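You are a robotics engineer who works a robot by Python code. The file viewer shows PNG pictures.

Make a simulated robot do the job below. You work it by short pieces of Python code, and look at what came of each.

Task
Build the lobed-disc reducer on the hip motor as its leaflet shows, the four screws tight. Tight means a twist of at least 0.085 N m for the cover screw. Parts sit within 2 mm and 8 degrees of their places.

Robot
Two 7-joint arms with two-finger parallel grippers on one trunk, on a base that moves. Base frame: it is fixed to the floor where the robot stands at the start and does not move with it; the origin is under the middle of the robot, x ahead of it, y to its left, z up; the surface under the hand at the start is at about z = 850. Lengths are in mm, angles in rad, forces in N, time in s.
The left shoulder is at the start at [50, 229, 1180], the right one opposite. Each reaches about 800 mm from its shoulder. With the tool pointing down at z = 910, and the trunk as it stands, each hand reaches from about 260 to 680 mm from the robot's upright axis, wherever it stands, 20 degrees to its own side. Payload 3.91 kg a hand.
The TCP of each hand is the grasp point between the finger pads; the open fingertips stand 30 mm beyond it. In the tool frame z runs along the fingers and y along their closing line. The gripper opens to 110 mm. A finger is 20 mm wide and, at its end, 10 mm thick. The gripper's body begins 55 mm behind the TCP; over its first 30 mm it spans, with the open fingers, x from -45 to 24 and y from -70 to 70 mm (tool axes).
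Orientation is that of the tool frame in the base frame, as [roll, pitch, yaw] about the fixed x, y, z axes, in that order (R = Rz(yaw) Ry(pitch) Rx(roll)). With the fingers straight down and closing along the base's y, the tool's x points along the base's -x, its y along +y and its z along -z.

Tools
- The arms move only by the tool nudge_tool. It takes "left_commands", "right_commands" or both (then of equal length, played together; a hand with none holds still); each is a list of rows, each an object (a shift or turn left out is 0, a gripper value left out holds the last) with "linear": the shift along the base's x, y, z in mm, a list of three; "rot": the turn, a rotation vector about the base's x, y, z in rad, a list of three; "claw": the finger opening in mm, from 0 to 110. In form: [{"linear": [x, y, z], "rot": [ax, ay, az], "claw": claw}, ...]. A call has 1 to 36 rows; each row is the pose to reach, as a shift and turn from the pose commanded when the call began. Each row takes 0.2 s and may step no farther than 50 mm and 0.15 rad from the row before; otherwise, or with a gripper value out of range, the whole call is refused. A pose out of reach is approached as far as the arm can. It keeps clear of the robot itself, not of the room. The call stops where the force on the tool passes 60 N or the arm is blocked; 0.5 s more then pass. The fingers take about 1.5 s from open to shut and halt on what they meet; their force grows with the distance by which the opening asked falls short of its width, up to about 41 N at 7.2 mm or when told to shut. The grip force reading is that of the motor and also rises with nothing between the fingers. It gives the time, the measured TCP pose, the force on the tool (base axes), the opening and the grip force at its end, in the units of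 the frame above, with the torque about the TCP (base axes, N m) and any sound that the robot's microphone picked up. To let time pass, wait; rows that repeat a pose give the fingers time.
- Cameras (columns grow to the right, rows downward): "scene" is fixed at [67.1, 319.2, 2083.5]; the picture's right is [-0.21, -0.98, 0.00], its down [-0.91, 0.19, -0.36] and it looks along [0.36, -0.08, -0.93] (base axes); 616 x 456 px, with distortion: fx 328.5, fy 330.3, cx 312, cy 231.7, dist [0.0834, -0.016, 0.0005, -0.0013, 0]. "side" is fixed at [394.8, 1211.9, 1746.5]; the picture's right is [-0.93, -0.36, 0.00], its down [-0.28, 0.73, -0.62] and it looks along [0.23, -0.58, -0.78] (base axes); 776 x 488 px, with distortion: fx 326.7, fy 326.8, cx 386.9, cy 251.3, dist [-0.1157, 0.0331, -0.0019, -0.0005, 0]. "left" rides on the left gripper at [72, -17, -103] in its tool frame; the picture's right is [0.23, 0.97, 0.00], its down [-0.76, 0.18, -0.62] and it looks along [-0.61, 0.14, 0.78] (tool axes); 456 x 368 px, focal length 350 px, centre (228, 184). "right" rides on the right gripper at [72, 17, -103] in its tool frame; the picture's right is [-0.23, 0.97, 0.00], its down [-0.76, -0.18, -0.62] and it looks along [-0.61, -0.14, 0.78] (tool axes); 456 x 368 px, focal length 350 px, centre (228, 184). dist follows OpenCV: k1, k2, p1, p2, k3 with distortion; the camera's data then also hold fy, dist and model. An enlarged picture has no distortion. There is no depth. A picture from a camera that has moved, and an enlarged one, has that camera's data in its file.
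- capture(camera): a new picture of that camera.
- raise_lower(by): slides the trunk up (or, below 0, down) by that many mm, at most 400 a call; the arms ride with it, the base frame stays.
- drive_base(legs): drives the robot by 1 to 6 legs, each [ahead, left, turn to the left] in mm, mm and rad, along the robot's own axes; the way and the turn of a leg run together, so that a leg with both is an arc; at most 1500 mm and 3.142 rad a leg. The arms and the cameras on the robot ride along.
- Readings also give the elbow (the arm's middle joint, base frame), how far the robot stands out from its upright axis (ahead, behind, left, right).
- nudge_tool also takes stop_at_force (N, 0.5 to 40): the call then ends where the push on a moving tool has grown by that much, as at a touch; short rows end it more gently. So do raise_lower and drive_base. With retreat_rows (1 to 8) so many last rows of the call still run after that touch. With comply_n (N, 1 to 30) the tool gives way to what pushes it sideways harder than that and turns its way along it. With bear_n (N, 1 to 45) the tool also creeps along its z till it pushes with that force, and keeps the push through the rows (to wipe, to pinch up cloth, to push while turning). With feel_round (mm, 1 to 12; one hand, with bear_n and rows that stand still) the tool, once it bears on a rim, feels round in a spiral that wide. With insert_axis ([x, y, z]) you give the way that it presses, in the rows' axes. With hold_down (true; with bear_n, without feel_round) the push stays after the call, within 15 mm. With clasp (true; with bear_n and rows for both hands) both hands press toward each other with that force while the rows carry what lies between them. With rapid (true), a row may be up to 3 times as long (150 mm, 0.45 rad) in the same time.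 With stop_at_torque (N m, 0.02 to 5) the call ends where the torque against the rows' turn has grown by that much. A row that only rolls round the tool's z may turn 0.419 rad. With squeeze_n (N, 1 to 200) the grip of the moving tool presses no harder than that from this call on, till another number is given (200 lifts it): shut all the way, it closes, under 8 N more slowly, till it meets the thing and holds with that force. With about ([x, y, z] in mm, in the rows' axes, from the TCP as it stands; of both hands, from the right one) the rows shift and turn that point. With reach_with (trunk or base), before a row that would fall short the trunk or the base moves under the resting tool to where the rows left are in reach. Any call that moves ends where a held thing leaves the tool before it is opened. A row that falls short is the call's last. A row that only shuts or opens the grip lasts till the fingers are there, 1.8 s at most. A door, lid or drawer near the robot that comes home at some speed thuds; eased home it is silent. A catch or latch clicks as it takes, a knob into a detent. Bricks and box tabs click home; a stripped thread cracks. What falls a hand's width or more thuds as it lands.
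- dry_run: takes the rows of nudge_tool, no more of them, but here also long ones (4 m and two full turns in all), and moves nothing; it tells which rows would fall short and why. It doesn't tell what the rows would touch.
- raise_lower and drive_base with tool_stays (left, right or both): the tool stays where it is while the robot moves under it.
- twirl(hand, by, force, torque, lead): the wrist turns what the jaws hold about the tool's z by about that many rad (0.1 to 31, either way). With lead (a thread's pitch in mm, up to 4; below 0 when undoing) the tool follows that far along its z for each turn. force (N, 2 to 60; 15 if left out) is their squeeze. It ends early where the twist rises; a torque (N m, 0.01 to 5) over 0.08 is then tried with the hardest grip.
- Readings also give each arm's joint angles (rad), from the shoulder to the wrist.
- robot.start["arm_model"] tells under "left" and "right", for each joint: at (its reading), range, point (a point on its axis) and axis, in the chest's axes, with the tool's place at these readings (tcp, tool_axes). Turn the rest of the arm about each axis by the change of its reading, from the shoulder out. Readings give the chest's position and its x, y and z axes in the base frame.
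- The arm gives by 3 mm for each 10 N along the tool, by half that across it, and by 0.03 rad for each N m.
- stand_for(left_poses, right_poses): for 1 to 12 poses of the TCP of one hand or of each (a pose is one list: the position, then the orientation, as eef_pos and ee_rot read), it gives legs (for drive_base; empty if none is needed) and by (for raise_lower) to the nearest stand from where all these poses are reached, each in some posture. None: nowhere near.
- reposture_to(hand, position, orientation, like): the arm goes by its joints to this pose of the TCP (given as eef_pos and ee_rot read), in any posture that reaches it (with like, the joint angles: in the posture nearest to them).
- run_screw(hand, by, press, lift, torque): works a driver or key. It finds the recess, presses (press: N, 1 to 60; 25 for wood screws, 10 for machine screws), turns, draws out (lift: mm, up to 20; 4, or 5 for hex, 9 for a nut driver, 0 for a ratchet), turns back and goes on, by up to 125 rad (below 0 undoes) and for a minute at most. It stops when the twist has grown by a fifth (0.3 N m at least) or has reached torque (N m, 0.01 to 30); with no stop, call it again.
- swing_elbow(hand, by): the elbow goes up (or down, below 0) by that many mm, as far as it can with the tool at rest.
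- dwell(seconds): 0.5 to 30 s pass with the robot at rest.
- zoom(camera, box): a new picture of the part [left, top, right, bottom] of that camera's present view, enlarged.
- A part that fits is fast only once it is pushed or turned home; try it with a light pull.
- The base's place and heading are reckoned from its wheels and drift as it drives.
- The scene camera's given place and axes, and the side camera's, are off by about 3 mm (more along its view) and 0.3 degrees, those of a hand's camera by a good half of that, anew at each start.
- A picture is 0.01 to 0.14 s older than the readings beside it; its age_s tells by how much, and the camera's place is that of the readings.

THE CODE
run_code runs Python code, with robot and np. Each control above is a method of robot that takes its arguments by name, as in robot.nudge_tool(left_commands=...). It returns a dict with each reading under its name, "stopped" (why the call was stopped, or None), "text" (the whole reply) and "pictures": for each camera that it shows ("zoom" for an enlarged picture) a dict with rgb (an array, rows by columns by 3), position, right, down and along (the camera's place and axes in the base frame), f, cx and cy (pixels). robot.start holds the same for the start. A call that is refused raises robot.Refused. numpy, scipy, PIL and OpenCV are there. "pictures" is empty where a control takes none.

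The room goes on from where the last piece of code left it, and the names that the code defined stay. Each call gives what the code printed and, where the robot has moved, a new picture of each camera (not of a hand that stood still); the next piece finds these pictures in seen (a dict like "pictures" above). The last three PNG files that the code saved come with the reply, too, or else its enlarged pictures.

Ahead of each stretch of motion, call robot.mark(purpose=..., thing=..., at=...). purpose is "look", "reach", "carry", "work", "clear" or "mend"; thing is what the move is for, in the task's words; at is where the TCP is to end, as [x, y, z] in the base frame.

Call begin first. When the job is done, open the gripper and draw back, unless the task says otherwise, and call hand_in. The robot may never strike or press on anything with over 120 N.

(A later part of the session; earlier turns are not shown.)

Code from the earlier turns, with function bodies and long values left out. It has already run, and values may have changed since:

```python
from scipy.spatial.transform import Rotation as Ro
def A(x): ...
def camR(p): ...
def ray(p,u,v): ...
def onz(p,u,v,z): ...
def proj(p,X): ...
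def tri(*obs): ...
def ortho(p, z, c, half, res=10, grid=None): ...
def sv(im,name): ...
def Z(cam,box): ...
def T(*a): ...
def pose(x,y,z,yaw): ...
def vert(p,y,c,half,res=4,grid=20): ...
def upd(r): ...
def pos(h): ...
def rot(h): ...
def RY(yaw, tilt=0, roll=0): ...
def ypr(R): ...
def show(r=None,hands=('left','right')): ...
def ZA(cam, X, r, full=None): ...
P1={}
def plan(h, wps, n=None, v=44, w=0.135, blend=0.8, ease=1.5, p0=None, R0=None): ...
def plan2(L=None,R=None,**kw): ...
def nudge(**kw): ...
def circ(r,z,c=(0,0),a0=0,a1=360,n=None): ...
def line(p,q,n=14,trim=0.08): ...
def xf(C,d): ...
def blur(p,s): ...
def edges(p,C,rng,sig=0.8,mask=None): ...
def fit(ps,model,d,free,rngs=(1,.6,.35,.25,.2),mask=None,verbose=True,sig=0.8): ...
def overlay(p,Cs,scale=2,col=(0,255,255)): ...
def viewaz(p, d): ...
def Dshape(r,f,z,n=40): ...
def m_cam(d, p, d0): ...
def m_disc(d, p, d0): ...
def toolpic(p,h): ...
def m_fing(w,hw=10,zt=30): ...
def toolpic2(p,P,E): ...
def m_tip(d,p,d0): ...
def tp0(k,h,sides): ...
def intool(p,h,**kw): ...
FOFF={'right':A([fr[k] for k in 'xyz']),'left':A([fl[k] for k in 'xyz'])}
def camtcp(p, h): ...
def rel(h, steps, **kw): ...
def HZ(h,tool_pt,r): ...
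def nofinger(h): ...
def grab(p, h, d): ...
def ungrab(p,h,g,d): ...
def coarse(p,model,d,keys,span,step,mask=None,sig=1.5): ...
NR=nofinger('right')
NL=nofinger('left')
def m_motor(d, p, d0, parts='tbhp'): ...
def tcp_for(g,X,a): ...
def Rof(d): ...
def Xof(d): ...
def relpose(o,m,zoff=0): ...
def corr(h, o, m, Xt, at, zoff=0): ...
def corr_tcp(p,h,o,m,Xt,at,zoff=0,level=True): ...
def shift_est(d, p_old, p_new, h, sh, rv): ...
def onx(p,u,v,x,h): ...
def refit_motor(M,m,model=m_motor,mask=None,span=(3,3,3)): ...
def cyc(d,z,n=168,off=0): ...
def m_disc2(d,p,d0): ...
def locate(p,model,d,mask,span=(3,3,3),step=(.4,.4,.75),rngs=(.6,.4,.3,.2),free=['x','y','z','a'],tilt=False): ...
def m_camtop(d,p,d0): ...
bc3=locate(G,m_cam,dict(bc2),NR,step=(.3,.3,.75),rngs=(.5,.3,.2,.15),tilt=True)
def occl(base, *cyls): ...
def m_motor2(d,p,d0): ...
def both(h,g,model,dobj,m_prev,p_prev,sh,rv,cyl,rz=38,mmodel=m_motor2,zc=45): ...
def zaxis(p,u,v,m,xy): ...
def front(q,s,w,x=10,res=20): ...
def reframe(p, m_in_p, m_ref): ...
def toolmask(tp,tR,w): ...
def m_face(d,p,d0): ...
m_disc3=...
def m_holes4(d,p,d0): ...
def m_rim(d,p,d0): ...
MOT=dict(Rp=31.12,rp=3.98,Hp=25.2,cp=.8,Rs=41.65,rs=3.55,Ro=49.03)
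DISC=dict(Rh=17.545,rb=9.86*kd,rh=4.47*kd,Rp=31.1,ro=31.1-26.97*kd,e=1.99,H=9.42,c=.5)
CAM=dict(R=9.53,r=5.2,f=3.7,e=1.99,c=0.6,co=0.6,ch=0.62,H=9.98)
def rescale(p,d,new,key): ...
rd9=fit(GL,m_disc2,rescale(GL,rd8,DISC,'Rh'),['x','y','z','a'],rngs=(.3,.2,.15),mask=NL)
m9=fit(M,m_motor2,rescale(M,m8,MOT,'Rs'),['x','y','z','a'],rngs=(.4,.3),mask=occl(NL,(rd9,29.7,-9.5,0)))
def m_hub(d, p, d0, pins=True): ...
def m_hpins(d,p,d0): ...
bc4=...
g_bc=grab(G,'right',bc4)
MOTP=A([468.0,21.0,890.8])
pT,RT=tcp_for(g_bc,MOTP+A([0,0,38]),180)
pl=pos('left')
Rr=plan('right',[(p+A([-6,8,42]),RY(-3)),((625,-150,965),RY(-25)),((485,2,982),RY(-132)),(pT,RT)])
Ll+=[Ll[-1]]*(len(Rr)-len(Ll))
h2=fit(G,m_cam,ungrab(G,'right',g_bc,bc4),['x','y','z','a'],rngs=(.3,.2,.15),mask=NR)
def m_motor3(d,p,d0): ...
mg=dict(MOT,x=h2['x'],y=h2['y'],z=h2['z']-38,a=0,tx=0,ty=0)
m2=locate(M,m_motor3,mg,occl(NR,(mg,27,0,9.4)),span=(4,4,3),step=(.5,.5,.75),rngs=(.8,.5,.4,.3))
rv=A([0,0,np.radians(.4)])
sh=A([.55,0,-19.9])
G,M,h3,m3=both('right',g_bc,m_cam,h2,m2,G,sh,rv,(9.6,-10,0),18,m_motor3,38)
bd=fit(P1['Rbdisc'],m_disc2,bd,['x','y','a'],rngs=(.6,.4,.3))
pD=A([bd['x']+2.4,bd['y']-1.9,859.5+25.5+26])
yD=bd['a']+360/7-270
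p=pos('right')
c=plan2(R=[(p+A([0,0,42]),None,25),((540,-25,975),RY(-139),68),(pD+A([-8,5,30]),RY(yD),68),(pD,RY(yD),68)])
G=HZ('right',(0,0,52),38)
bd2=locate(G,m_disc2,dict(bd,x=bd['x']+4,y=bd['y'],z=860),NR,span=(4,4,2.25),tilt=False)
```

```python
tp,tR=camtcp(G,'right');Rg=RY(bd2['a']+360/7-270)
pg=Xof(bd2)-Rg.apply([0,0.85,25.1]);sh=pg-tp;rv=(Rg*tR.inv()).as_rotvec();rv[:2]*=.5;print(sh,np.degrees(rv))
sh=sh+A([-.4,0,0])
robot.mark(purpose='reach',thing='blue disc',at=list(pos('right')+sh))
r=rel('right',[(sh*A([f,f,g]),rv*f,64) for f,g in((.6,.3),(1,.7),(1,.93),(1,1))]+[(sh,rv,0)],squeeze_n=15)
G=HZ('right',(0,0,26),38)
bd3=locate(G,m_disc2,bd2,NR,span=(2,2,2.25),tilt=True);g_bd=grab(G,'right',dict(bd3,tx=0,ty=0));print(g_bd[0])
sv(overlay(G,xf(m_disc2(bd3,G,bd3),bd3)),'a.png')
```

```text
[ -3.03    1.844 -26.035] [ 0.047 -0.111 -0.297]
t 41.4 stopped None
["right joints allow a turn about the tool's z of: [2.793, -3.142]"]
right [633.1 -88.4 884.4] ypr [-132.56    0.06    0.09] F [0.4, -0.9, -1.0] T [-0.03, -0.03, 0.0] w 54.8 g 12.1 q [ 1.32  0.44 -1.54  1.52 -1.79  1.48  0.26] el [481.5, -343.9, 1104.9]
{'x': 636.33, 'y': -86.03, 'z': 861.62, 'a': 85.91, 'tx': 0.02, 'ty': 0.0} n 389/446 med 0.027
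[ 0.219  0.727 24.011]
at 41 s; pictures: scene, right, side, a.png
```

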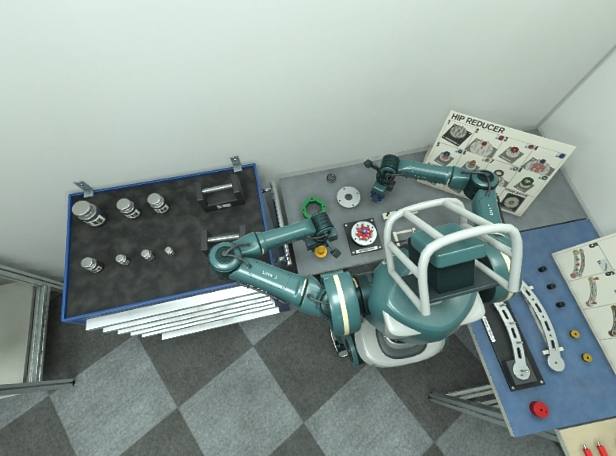

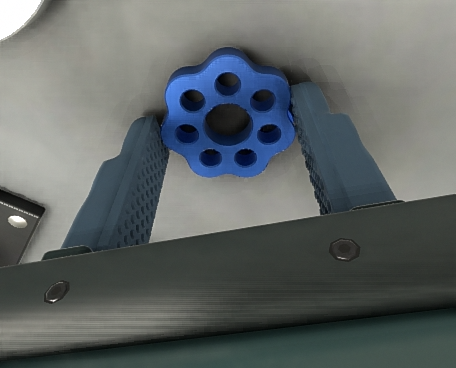

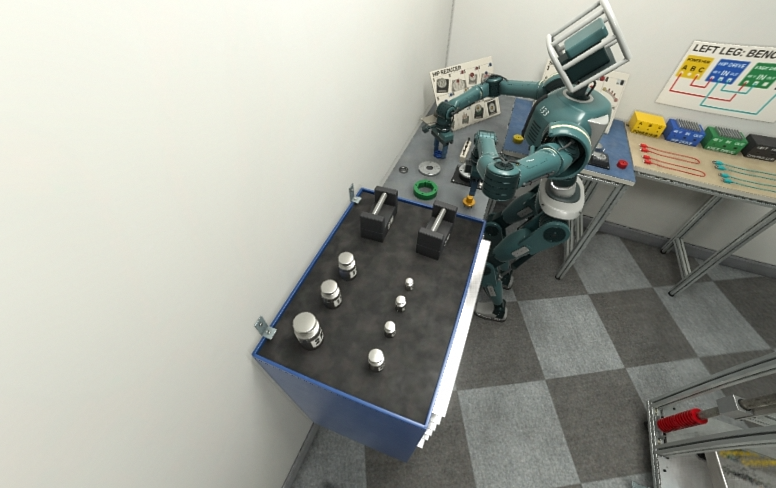

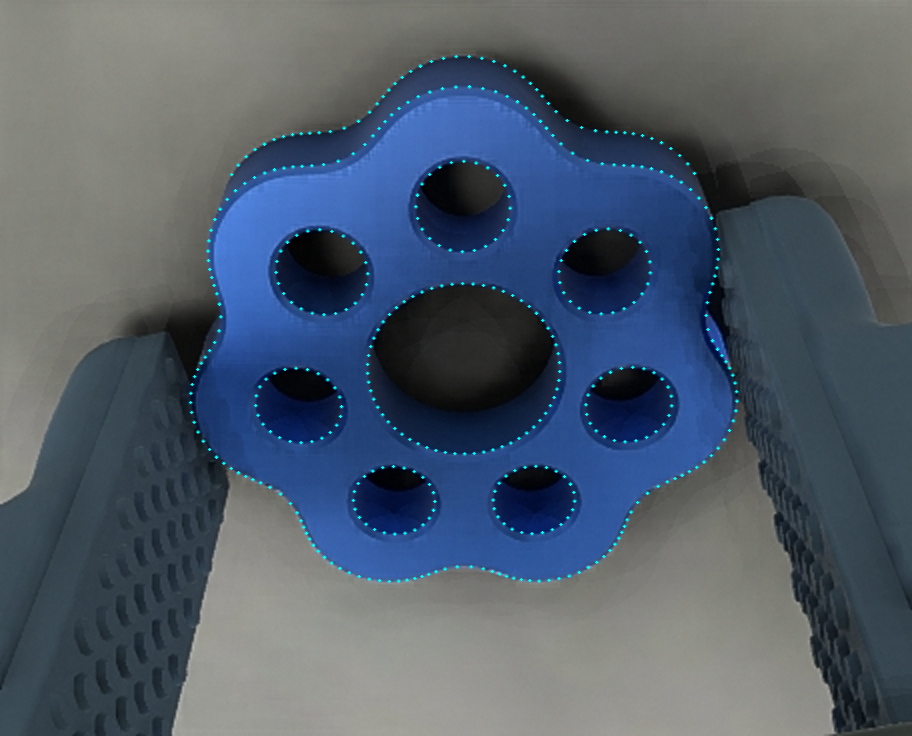

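```python
aB=180-720/7
MOTP=A([468.2,21.2,890.8])
pT,RT=tcp_for(g_bd,MOTP+A([2,0,28.5+9.42]),aB);print(pT,ypr(RT))
p=pos('right')
c=plan2(R=[(p+A([-3,3,48]),None),((590,-55,975),None),(pT+A([18,-12,20]),RT),(pT,RT)]);print(len(c['right_commands']),robot.dry_run(**c)['text'])
robot.mark(purpose='carry',thing='blue disc',at=list(pT))
r=nudge(**c)
G=HZ('right',(0,0,26),38);M=HZ('right',(8,0,48),62)
h2=fit(G,m_disc2,ungrab(G,'right',g_bd,bd3),['x','y','z','a'],rngs=(.4,.3,.2,.15),mask=NR);print(grab(G,'right',h2)[0])
mg=dict(MOT,x=h2['x']-2,y=h2['y'],z=h2['z']-38,a=0,tx=0,ty=0)
m2=locate(M,m_motor3,mg,occl(NR,(mg,27,0,9.4),(h2,29.5,-9.4,0)),span=(3,3,3),step=(.5,.5,.75),rngs=(.8,.5,.4,.3))
print(relpose(h2,m2,-9.42),aB)
sv(np.hstack([overlay(G,xf(m_disc2(h2,G,h2),h2)),overlay(M,xf(m_motor3(m2,M,m2),m2))]),'a.png')
```

```text
[469.673  21.689 952.732] [-141.376    0.269   -0.038]
8 every row is in reach
t 43.5 stopped None
["right joints allow a turn about the tool's z of: [1.92, -4.014]"]
right [471.5  20.4 953.4] ypr [-141.21    0.4     0.03] F [0.1, -0.1, -0.2] T [0.04, 0.03, -0.01] w 54.7 g 12.5 q [ 1.39  0.21 -1.51  1.95 -1.73  1.66  1.06] el [500.6, -276.9, 1123.4]
{'x': 475.96, 'y': 24.19, 'z': 930.34, 'a': 77.29} n 409/446 med 0.070
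[ 0.254  0.697 23.98 ]
{'x': 473.21, 'y': 24.53, 'z': 890.94, 'a': 0.02} n 133/430 med 0.039
(array([ 2.733, -0.38 , 29.975]), array([77.276, -0.234,  0.141])) 77.14285714285714
at 43 s; pictures: scene, right, side, a.png
```

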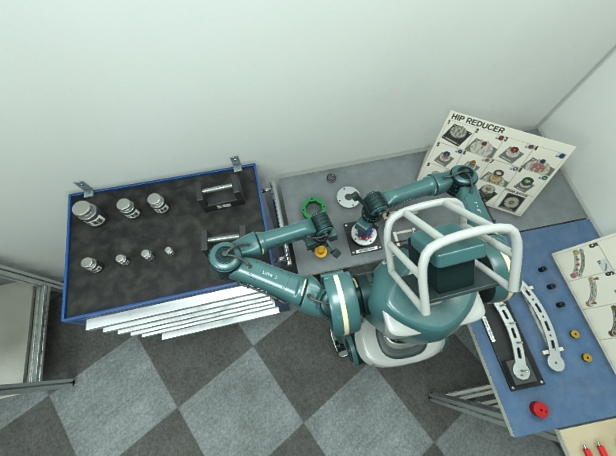

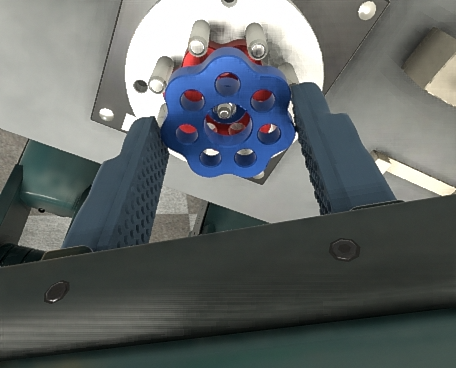

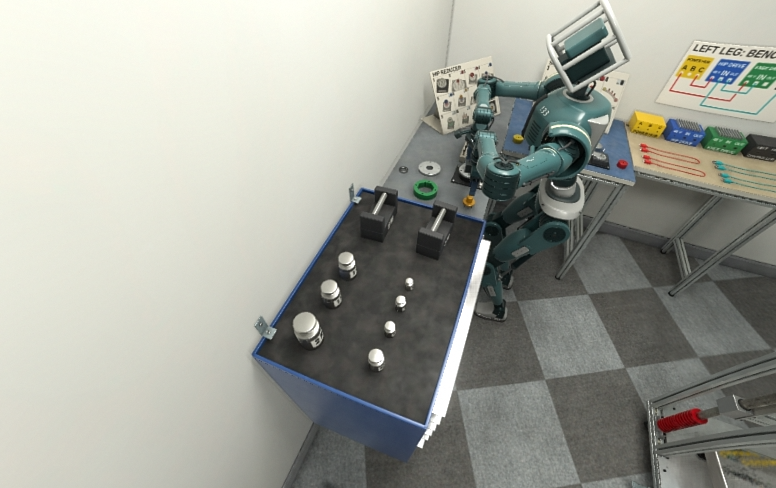

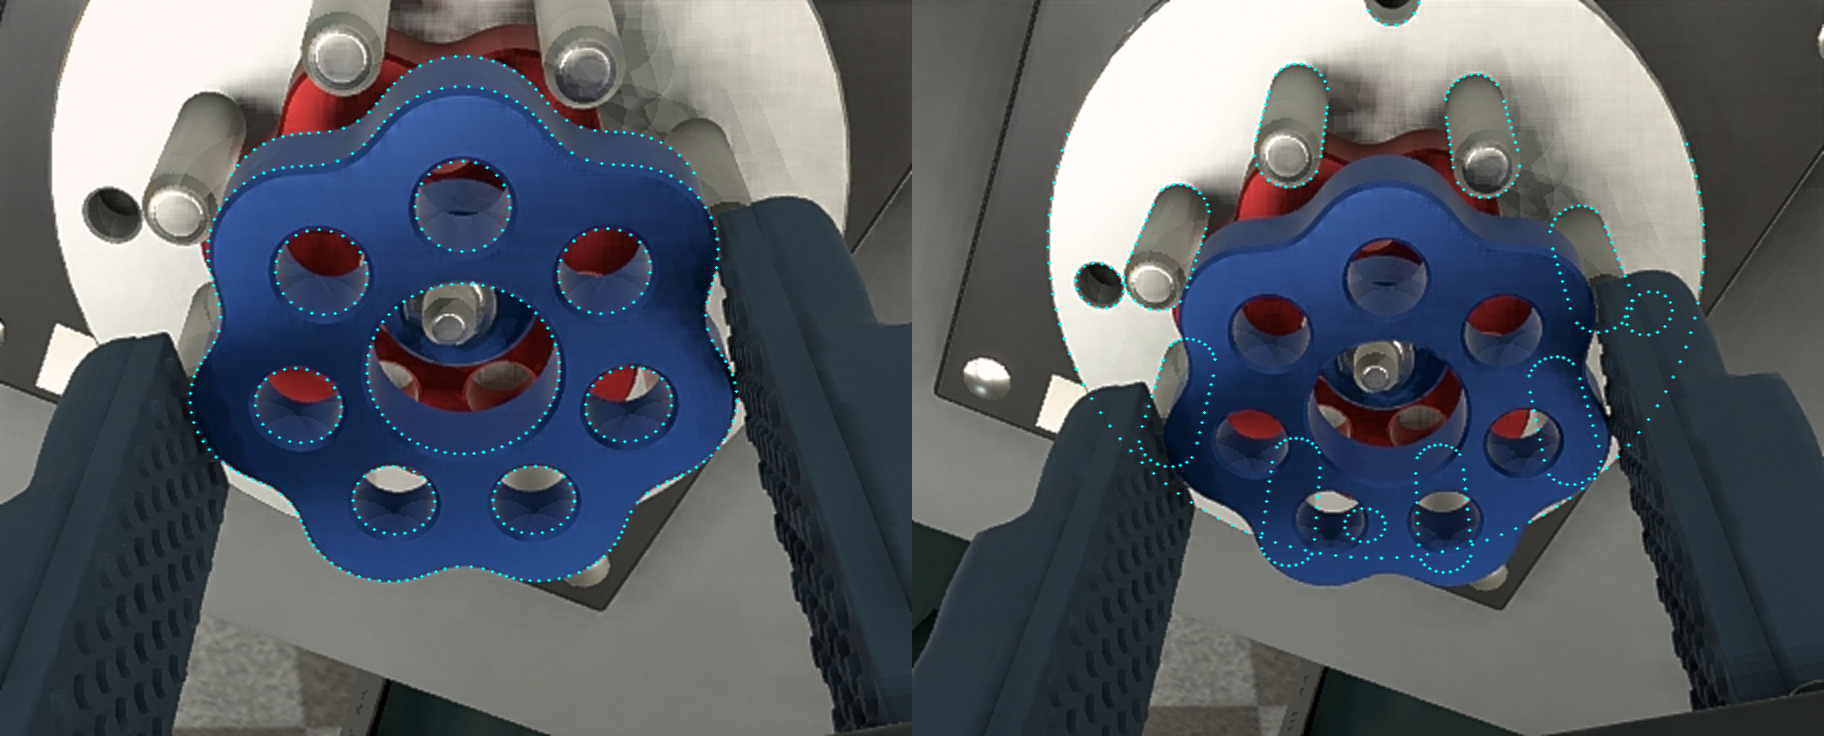

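```python
rv=A([0,0,-np.radians(.13)]);sh=A([-.7,.38,-9.0])
robot.mark(purpose='carry',thing='blue disc',at=list(pos('right')+sh))
r=rel('right',[((-.7,.38,z),rv) for z in(-2.5,-5,-7,-8.5,-9.5,-10.3)],stop_at_force=3.5)
G,M,h3,m3=both('right',g_bd,m_disc2,h2,m2,G,sh,rv,(29.5,-9.4,0),38,m_motor3,42)
print(relpose(h3,m3,-9.42),grab(G,'right',h3)[0])
sv(np.hstack([overlay(G,xf(m_disc2(h3,G,h3),h3)),overlay(M,xf(m_motor3(m3,M,m3),m3))]),'a.png')
```

```text
t 44.9 stopped stopped in row 5 (right hand): the force on the tool changed by as much as was asked; the commanded pose now lies on the row's line, as far along as the tool got
["right joints allow a turn about the tool's z of: [1.92, -4.014]", "stopped in row 5 (right hand): the force on the tool changed by as much as was asked; the commanded pose now lies on the row's line, as far along as the tool got"]
right [469.7  20.9 949.3] ypr [-141.21    0.4    -0.03] F [0.7, 0.3, 0.7] T [0.02, -0.02, 0.0] w 54.7 g 12.6 q [ 1.38  0.21 -1.52  1.95 -1.74  1.65  1.05] el [498.3, -274.4, 1116.7]
{'x': 474.32, 'y': 24.1, 'z': 924.69, 'a': 77.3} n 415/446 med 0.064
{'x': 472.47, 'y': 24.25, 'z': 891.28, 'a': -0.08} n 144/430 med 0.043
(array([ 1.814, -0.167, 23.991]), array([77.38 , -0.126,  0.196])) [ 0.212  0.732 24.032]
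at 45 s; pictures: scene, right, side, a.png
```

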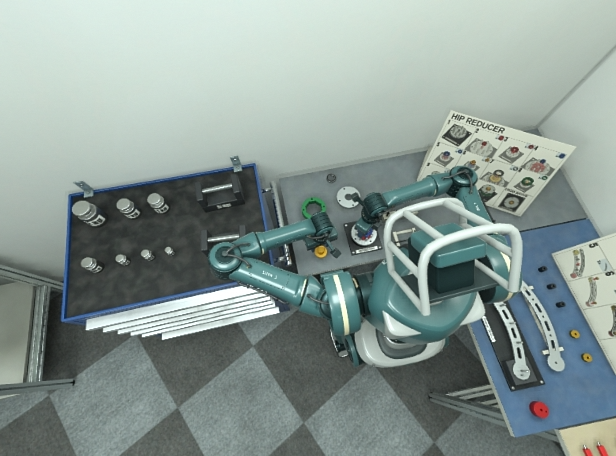

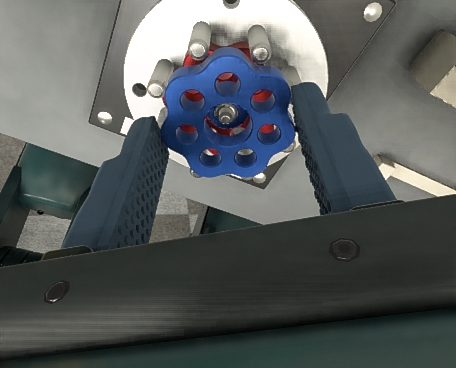

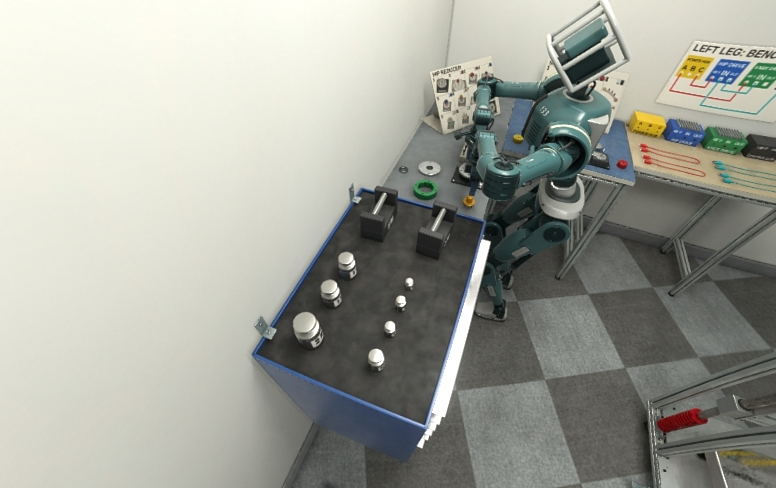

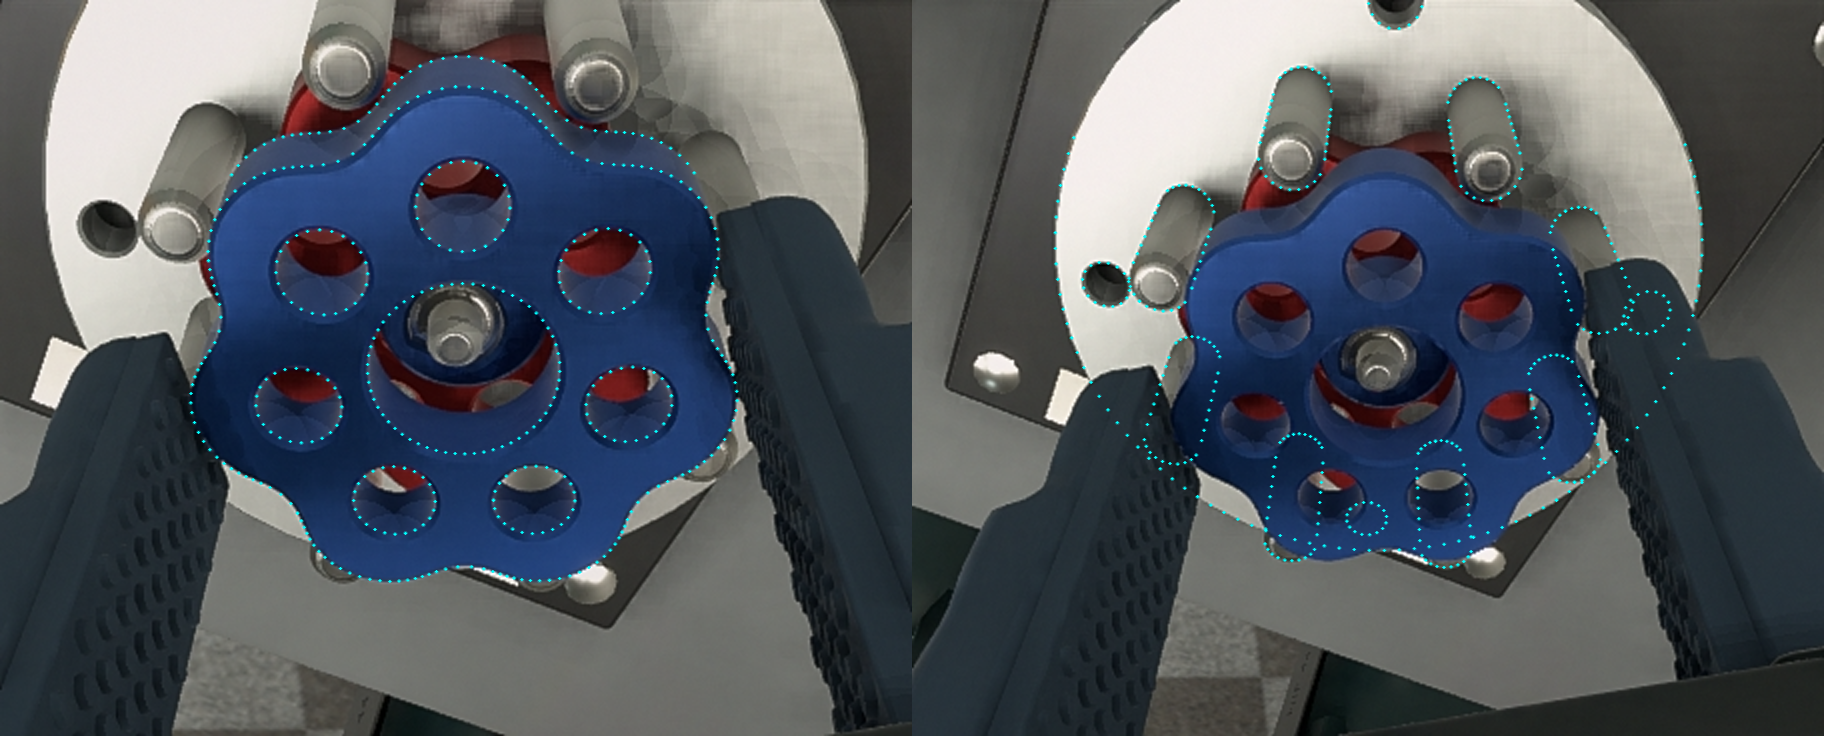

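```python
Sm=ZA('scene',(473,24,905),50)
tp,tR=camtcp(G,'right')
mm=dict(m3,x=475.5,y=25.3,z=888,a=0,tx=0,ty=0)
mm=coarse(Sm,m_face,mm,['x','y'],(2,2),(.3,.3));q=reframe(Sm,mm,m3)
sv(overlay(q,[xf(m_disc3(h3,q,h3),h3),xf(m_face(m3,q,m3),m3)],2),'a.png')
def clear(o,m):
    C=xf(cyc(o,-9.42,1400),o)[:,:3];Cm=Rof(m).inv().apply(C-Xof(m))
    return np.round([np.hypot(Cm[:,0]-31.12*np.cos(k*np.pi/4),Cm[:,1]-31.12*np.sin(k*np.pi/4)).min()-3.98 for k in range(8)],2)
print(clear(h3,m3),clear(rd9,m9))
```

```text
[0.54 0.51 0.38 0.27 0.19 0.16 0.18 0.3 ] [0.65 0.66 0.58 0.37 0.06 0.19 0.41 0.57]
at 45 s; pictures: a.png
```

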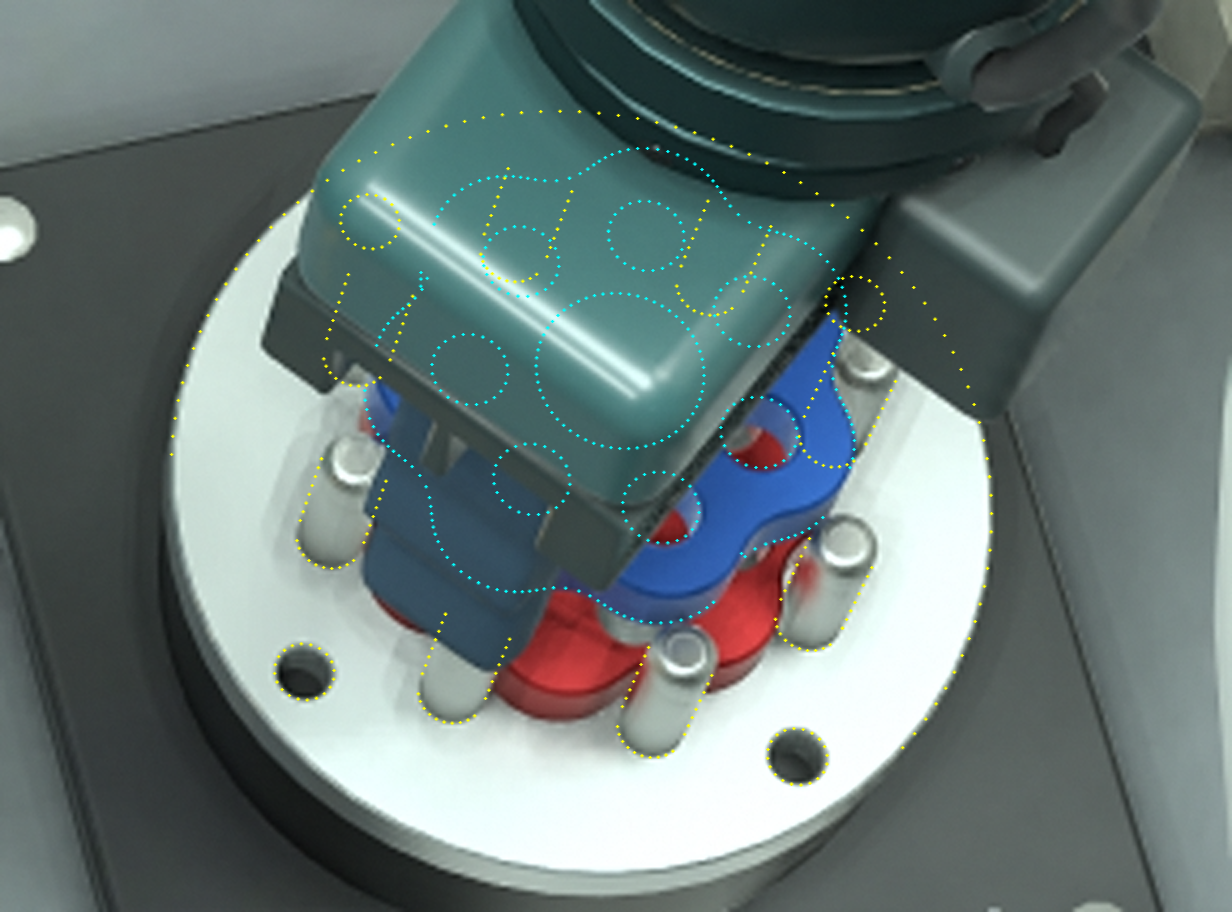

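```python
print(zaxis(G,344/2,72/2,m3,(22.0,22.0)),zaxis(G,596/2,87/2,m3,(31.12,0)),zaxis(G,172/2,232/2,m3,(0,31.12)),'pilot',zaxis(G,455/2,349/2,m3,(0,0)))
rv=A([0,0,-np.radians(.25)])
robot.mark(purpose='carry',thing='blue disc',at=list(pos('right')+A([.3,.2,-3])))
r=rel('right',[((.45,.2,z),rv) for z in(0,-1.2,-2.4,-3.4,-4.2)],stop_at_force=3.5)
G,M,h4,m4=both('right',g_bd,m_disc2,h3,m3,G,A([.3,.2,-1.5]),rv,(29.5,-9.4,0),38,m_motor3,42)
print(relpose(h4,m4,-9.42),grab(G,'right',h4)[0],clear(h4,m4))
```

```text
(np.float64(25.75), 0.03) (np.float64(25.88), 0.13) (np.float64(25.95), 0.33) pilot (np.float64(25.06), 0.0)
t 46.4 stopped stopped in row 5 (right hand): the force on the tool changed by as much as was asked; the commanded pose now lies on the row's line, as far along as the tool got
["right joints allow a turn about the tool's z of: [1.92, -4.014]", "stopped in row 5 (right hand): the force on the tool changed by as much as was asked; the commanded pose now lies on the row's line, as far along as the tool got"]
right [470.   21.8 947.5] ypr [-141.67    0.4    -0.03] F [1.1, 0.7, 1.1] T [-0.02, -0.03, 0.01] w 54.7 g 11.8 q [ 1.37  0.21 -1.52  1.95 -1.74  1.65  1.06] el [500.3, -276.2, 1117.3]
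{'x': 474.31, 'y': 23.63, 'z': 922.9, 'a': 76.8} n 407/446 med 0.066
{'x': 472.46, 'y': 23.71, 'z': 891.43, 'a': -0.09} n 155/430 med 0.044
(array([ 1.832, -0.1  , 22.05 ]), array([76.889, -0.097,  0.158])) [ 0.202  0.7   24.058] [0.51 0.56 0.43 0.3  0.2  0.14 0.14 0.24]
at 46 s; pictures: scene, side, 214_zoom.png, 216_zoom.png
```

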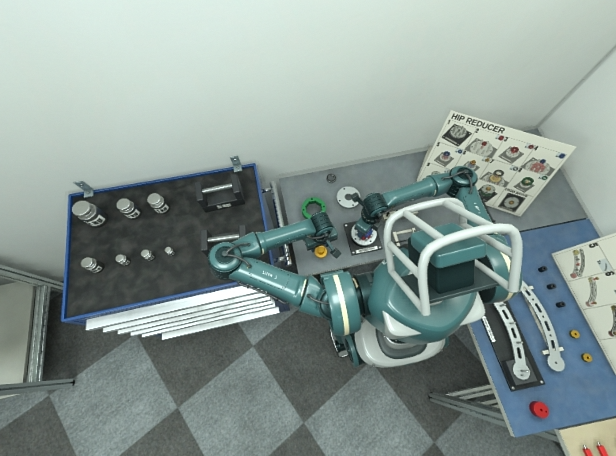

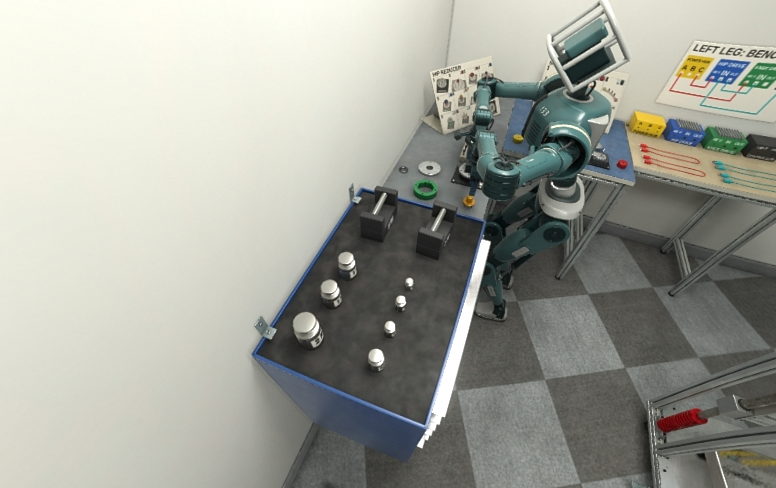

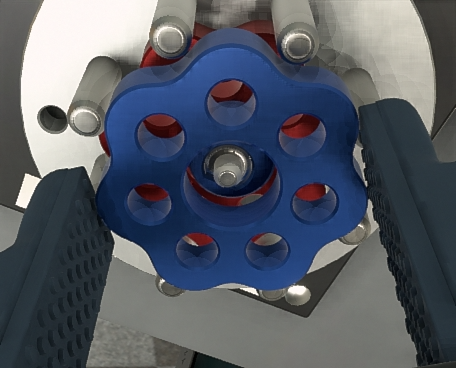

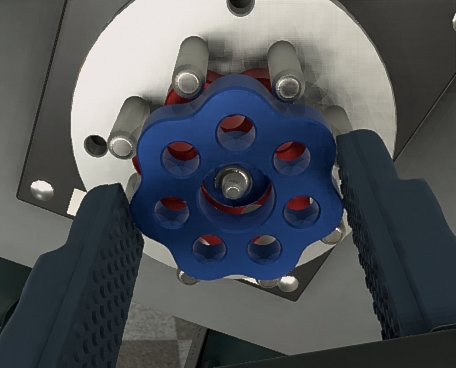

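```python
robot.mark(purpose='carry',thing='blue disc',at=list(pos('right')))
r=rel('right',[((0,0,0),None,62)])
M=HZ('right',(6,0,42),50)
m5=fit(M,m_motor3,shift_est(m4,G,M,'right',np.zeros(3),np.zeros(3)),['x','y','z','a'],rngs=(.6,.4,.3),mask=occl(NR,(m4,27,0,19)))
d5=locate(M,m_disc,dict(h4,x=m5['x']+2,y=m5['y'],z=m5['z']+19,tx=0,ty=0),NR,span=(1,1,1.5),step=(.25,.25,.5),rngs=(.4,.3,.2),tilt=True);print(relpose(d5,m5,-9.42))
sv(overlay(M,xf(m_disc(d5,0,0),d5),2.5),'a.png')
```

```text
t 47.0 stopped None
["right joints allow a turn about the tool's z of: [1.92, -4.014]"]
right [470.7  20.6 946.3] ypr [-141.78    0.34    0.02] F [0.4, 0.0, 0.1] T [-0.01, 0.01, 0.0] w 62.0 g 0.1 q [ 1.37  0.21 -1.52  1.96 -1.74  1.65  1.06] el [496.6, -279.6, 1119.4]
{'x': 472.88, 'y': 22.46, 'z': 890.39, 'a': -0.47} n 112/430 med 0.136
{'x': 475.32, 'y': 23.65, 'z': 910.31, 'a': 77.14, 'tx': -2.48, 'ty': -0.57} n 173/228 med 0.098
(array([ 2.542,  0.793, 10.503]), array([77.613, -2.414, -0.496]))
at 47 s; pictures: scene, right, side, a.png
```

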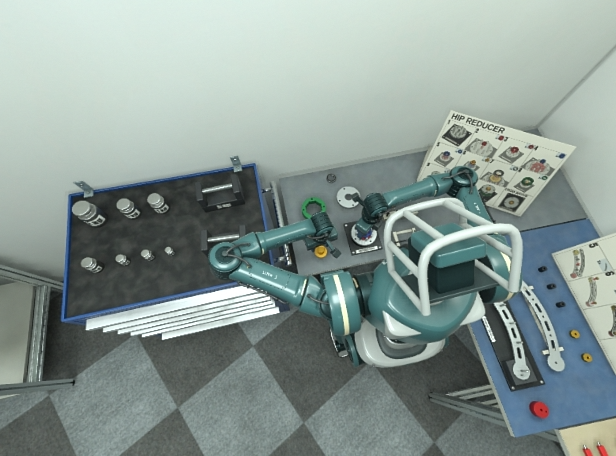

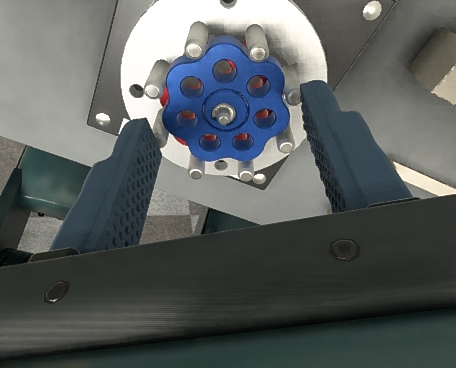

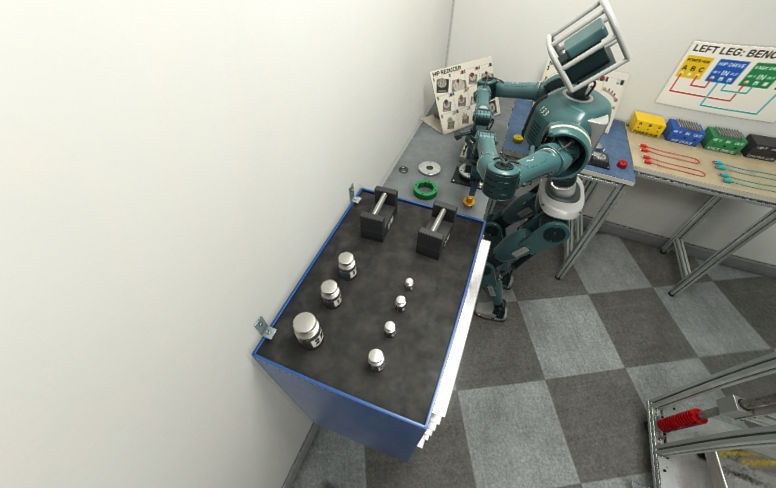

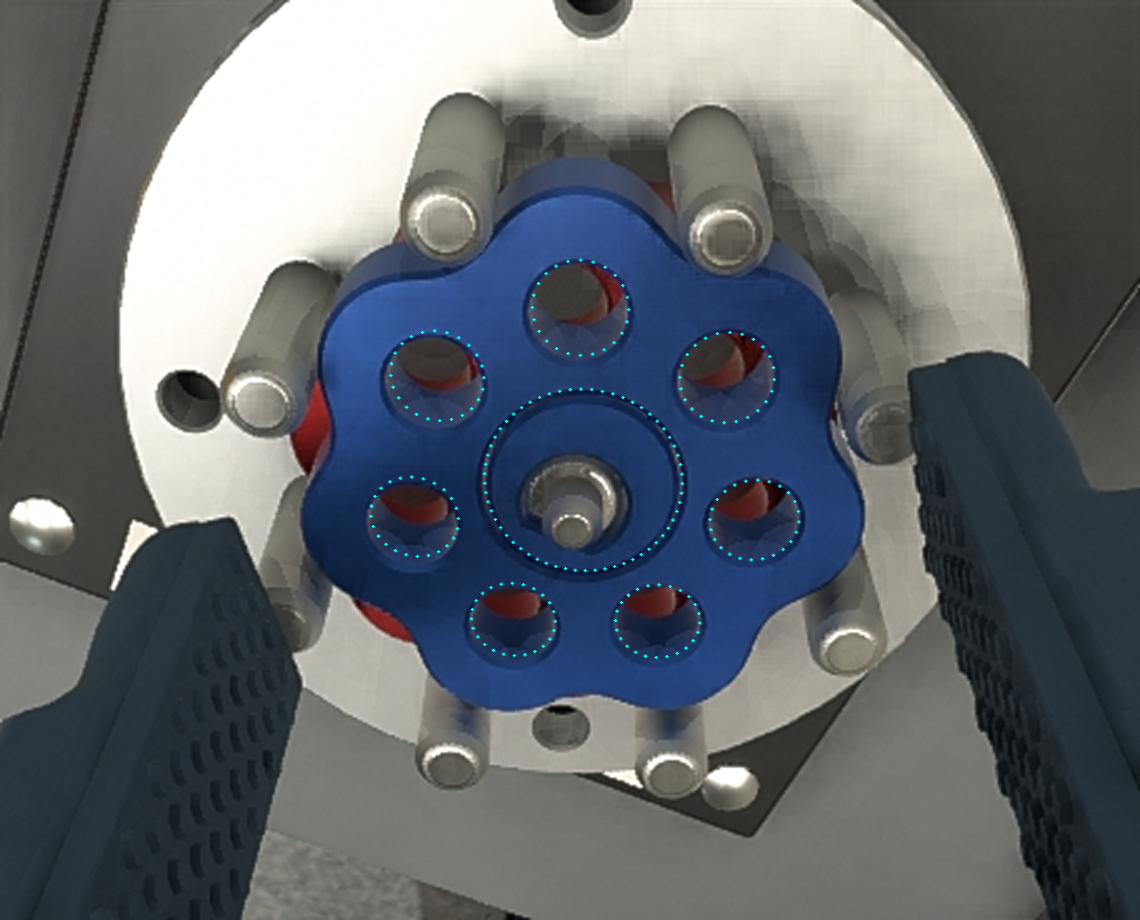

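```python
m5=locate(M,m_motor3,dict(m4),occl(NR,(m4,27,0,19)),span=(2.5,2.5,2.25),step=(.35,.35,.75),rngs=(.6,.4,.3))
def m_disc4(d,p,d0):
    az=np.radians(viewaz(p,d0));C0=cyc(d0,0);nrm=np.stack([C0[:,4],-C0[:,3]],1)@A([np.cos(az),np.sin(az)])
    return np.vstack([m_disc(d,p,d0),cyc(d,-d['c'])[nrm<.3]])
d5=locate(M,m_disc4,dict(h4,x=m5['x']+2,y=m5['y'],z=m5['z']+19,tx=0,ty=0),NR,span=(1,1,1.5),step=(.25,.25,.5),rngs=(.4,.3,.2),tilt=True);print(relpose(d5,m5,-9.42))
GL=HZ('left',(6,-5,75),34)
HUB=dict(r=12.42,c=1.5,h=24.3,R=24.0,c2=.5,t=6)
hb1=locate(GL,m_hub,dict(HUB,x=437,y=203,z=897,a=99.4),NL,span=(4,4,3),free=['x','y','z'])
hb2=fit(GL,m_hub,hb1,['x','y','z','r','h','t','c'],rngs=(.4,.3,.2),mask=NL)
print(grab(GL,'left',hb1)[0],camtcp(GL,'left')[0])
sv(np.hstack([overlay(M,xf(m_disc4(d5,M,d5),d5),2),overlay(GL,xf(m_hub(hb2,GL,hb2),hb2),2)]),'a.png')
```

```text
{'x': 473.32, 'y': 23.77, 'z': 891.17, 'a': -0.2} n 245/430 med 0.053
{'x': 475.15, 'y': 23.73, 'z': 911.01, 'a': 77.4, 'tx': -0.22, 'ty': -0.44} n 305/327 med 0.092
(array([ 1.898, -0.066, 10.415]), array([77.597, -0.214, -0.438]))
{'x': 438.15, 'y': 202.05, 'z': 897.84} n 118/152 med 0.070
{'x': 438.19, 'y': 202.06, 'z': -43999.41, 'r': 12.61, 'h': -44873.87, 't': 7.12, 'c': -44895.04} n 117/152 med 0.028
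[ 0.017 -6.876 65.438] [436.482 208.631 963.286]
at 47 s; pictures: a.png
```

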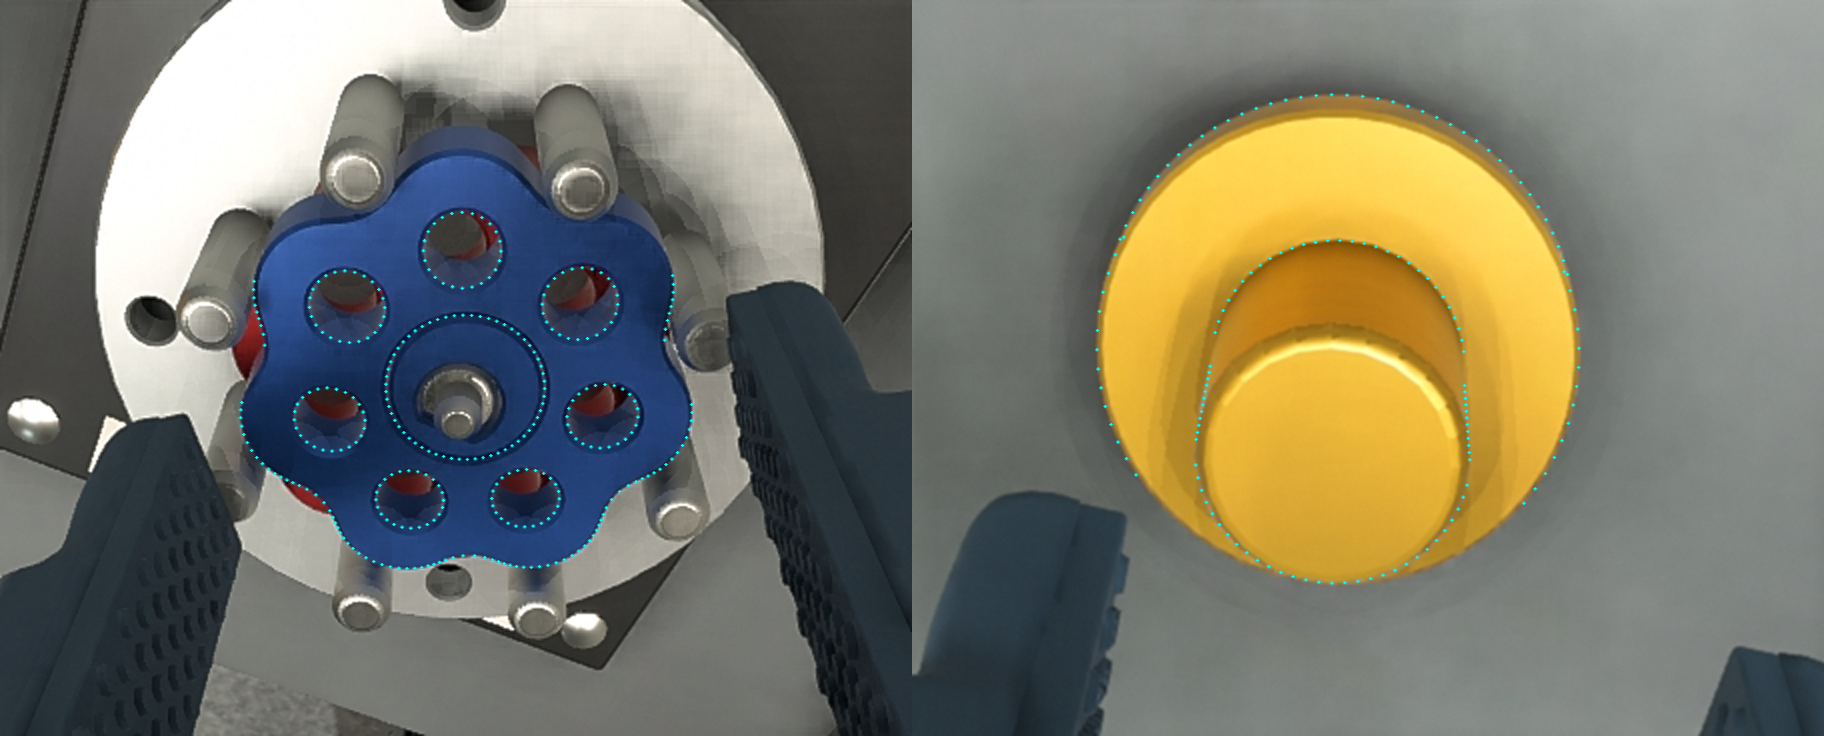

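```python
FOFF['left'][2]=0.4;FOFF['right'][2]=-0.6
def m_hub2(d,p,d0):
    az=viewaz(p,d0)
    return np.vstack([m_hub(d,p,d0),circ(d['R']-d['c3'],-d['h'],(0,0),az-125,az+125,70),circ(d['r']-d['c4'],0,(0,0),az+100,az+260,30)])
hb2=fit(GL,m_hub2,dict(hb1,c3=.55,c4=.9,t=6.5,c=2),['x','y','z','r','h','t','c3','c4'],rngs=(.4,.3,.2),mask=NL)
sv(overlay(GL,xf(m_hub2(hb2,GL,hb2),hb2),2),'b.png')
tp,tR=camtcp(GL,'left');Rg=RY(10)
pg=Xof(hb2)-Rg.apply([0,0,12]);shL=pg-tp;rvL=(Rg*tR.inv()).as_rotvec();print(shL,np.degrees(rvL),'hub top',hb2['z'])
p=pos('right')
Rr=plan('right',[(p+A([0,-3,30]),None),((510,-110,990),RY(-120),40),((535,-200,975),RY(-100),30)]);n=len(Rr)
Ll=plan('left',[(pos('left')+shL*A([1,1,.5]),Ro.from_rotvec(rvL)*rot('left'),38),(pos('left')+shL,None,38)],n=n)
print(n,robot.dry_run(left_commands=Ll,right_commands=Rr)['text'])
robot.mark(purpose='reach',thing='output hub',at=list(pos('left')+shL))
r=nudge(left_commands=Ll,right_commands=Rr)
GL=HZ('left',(0,0,28),36)
hb3=locate(GL,m_hub2,dict(hb2),NL,span=(3,3,3),free=['x','y','z']);print(grab(GL,'left',hb3)[0])
sv(overlay(GL,xf(m_hub2(hb3,GL,hb3),hb3),2),'a.png')
```

```text
{'x': 438.19, 'y': 202.07, 'z': 897.87, 'r': 12.48, 'h': 23.98, 't': 6.57, 'c3': 0.45, 'c4': 1.06} n 208/252 med 0.035
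[  1.719  -6.555 -54.916] [-0.168  0.412 -0.161] hub top 897.8702950637023
8 every row is in reach
t 49.2 stopped None
["left joints allow a turn about the tool's z of: [1.396, -4.538]", "right joints allow a turn about the tool's z of: [3.142, -2.618]"]
left [436.7 200.6 910.4] ypr [10.06 -0.17 -0.15] F [0.5, 0.2, -0.6] T [-0.01, 0.0, 0.01] w 38.3 g 0.1 q [ 1.72  1.01 -2.07  2.42 -1.8   1.26 -1.53] el [376.8, 479.4, 1195.3]
right [ 531.7 -199.9  976.1] ypr [-100.19   -0.      0.21] F [0.4, 0.2, 0.3] T [0.03, -0.04, 0.0] w 33.2 g 0.1 q [ 1.4   0.93 -1.4   2.11 -1.65  1.64 -0.23] el [398.7, -465.4, 1146.0]
{'x': 436.46, 'y': 202.43, 'z': 896.51} n 172/252 med 0.038
[ 0.607  0.289 12.176]
at 49 s; pictures: scene, right, left, side, b.png, a.png
```

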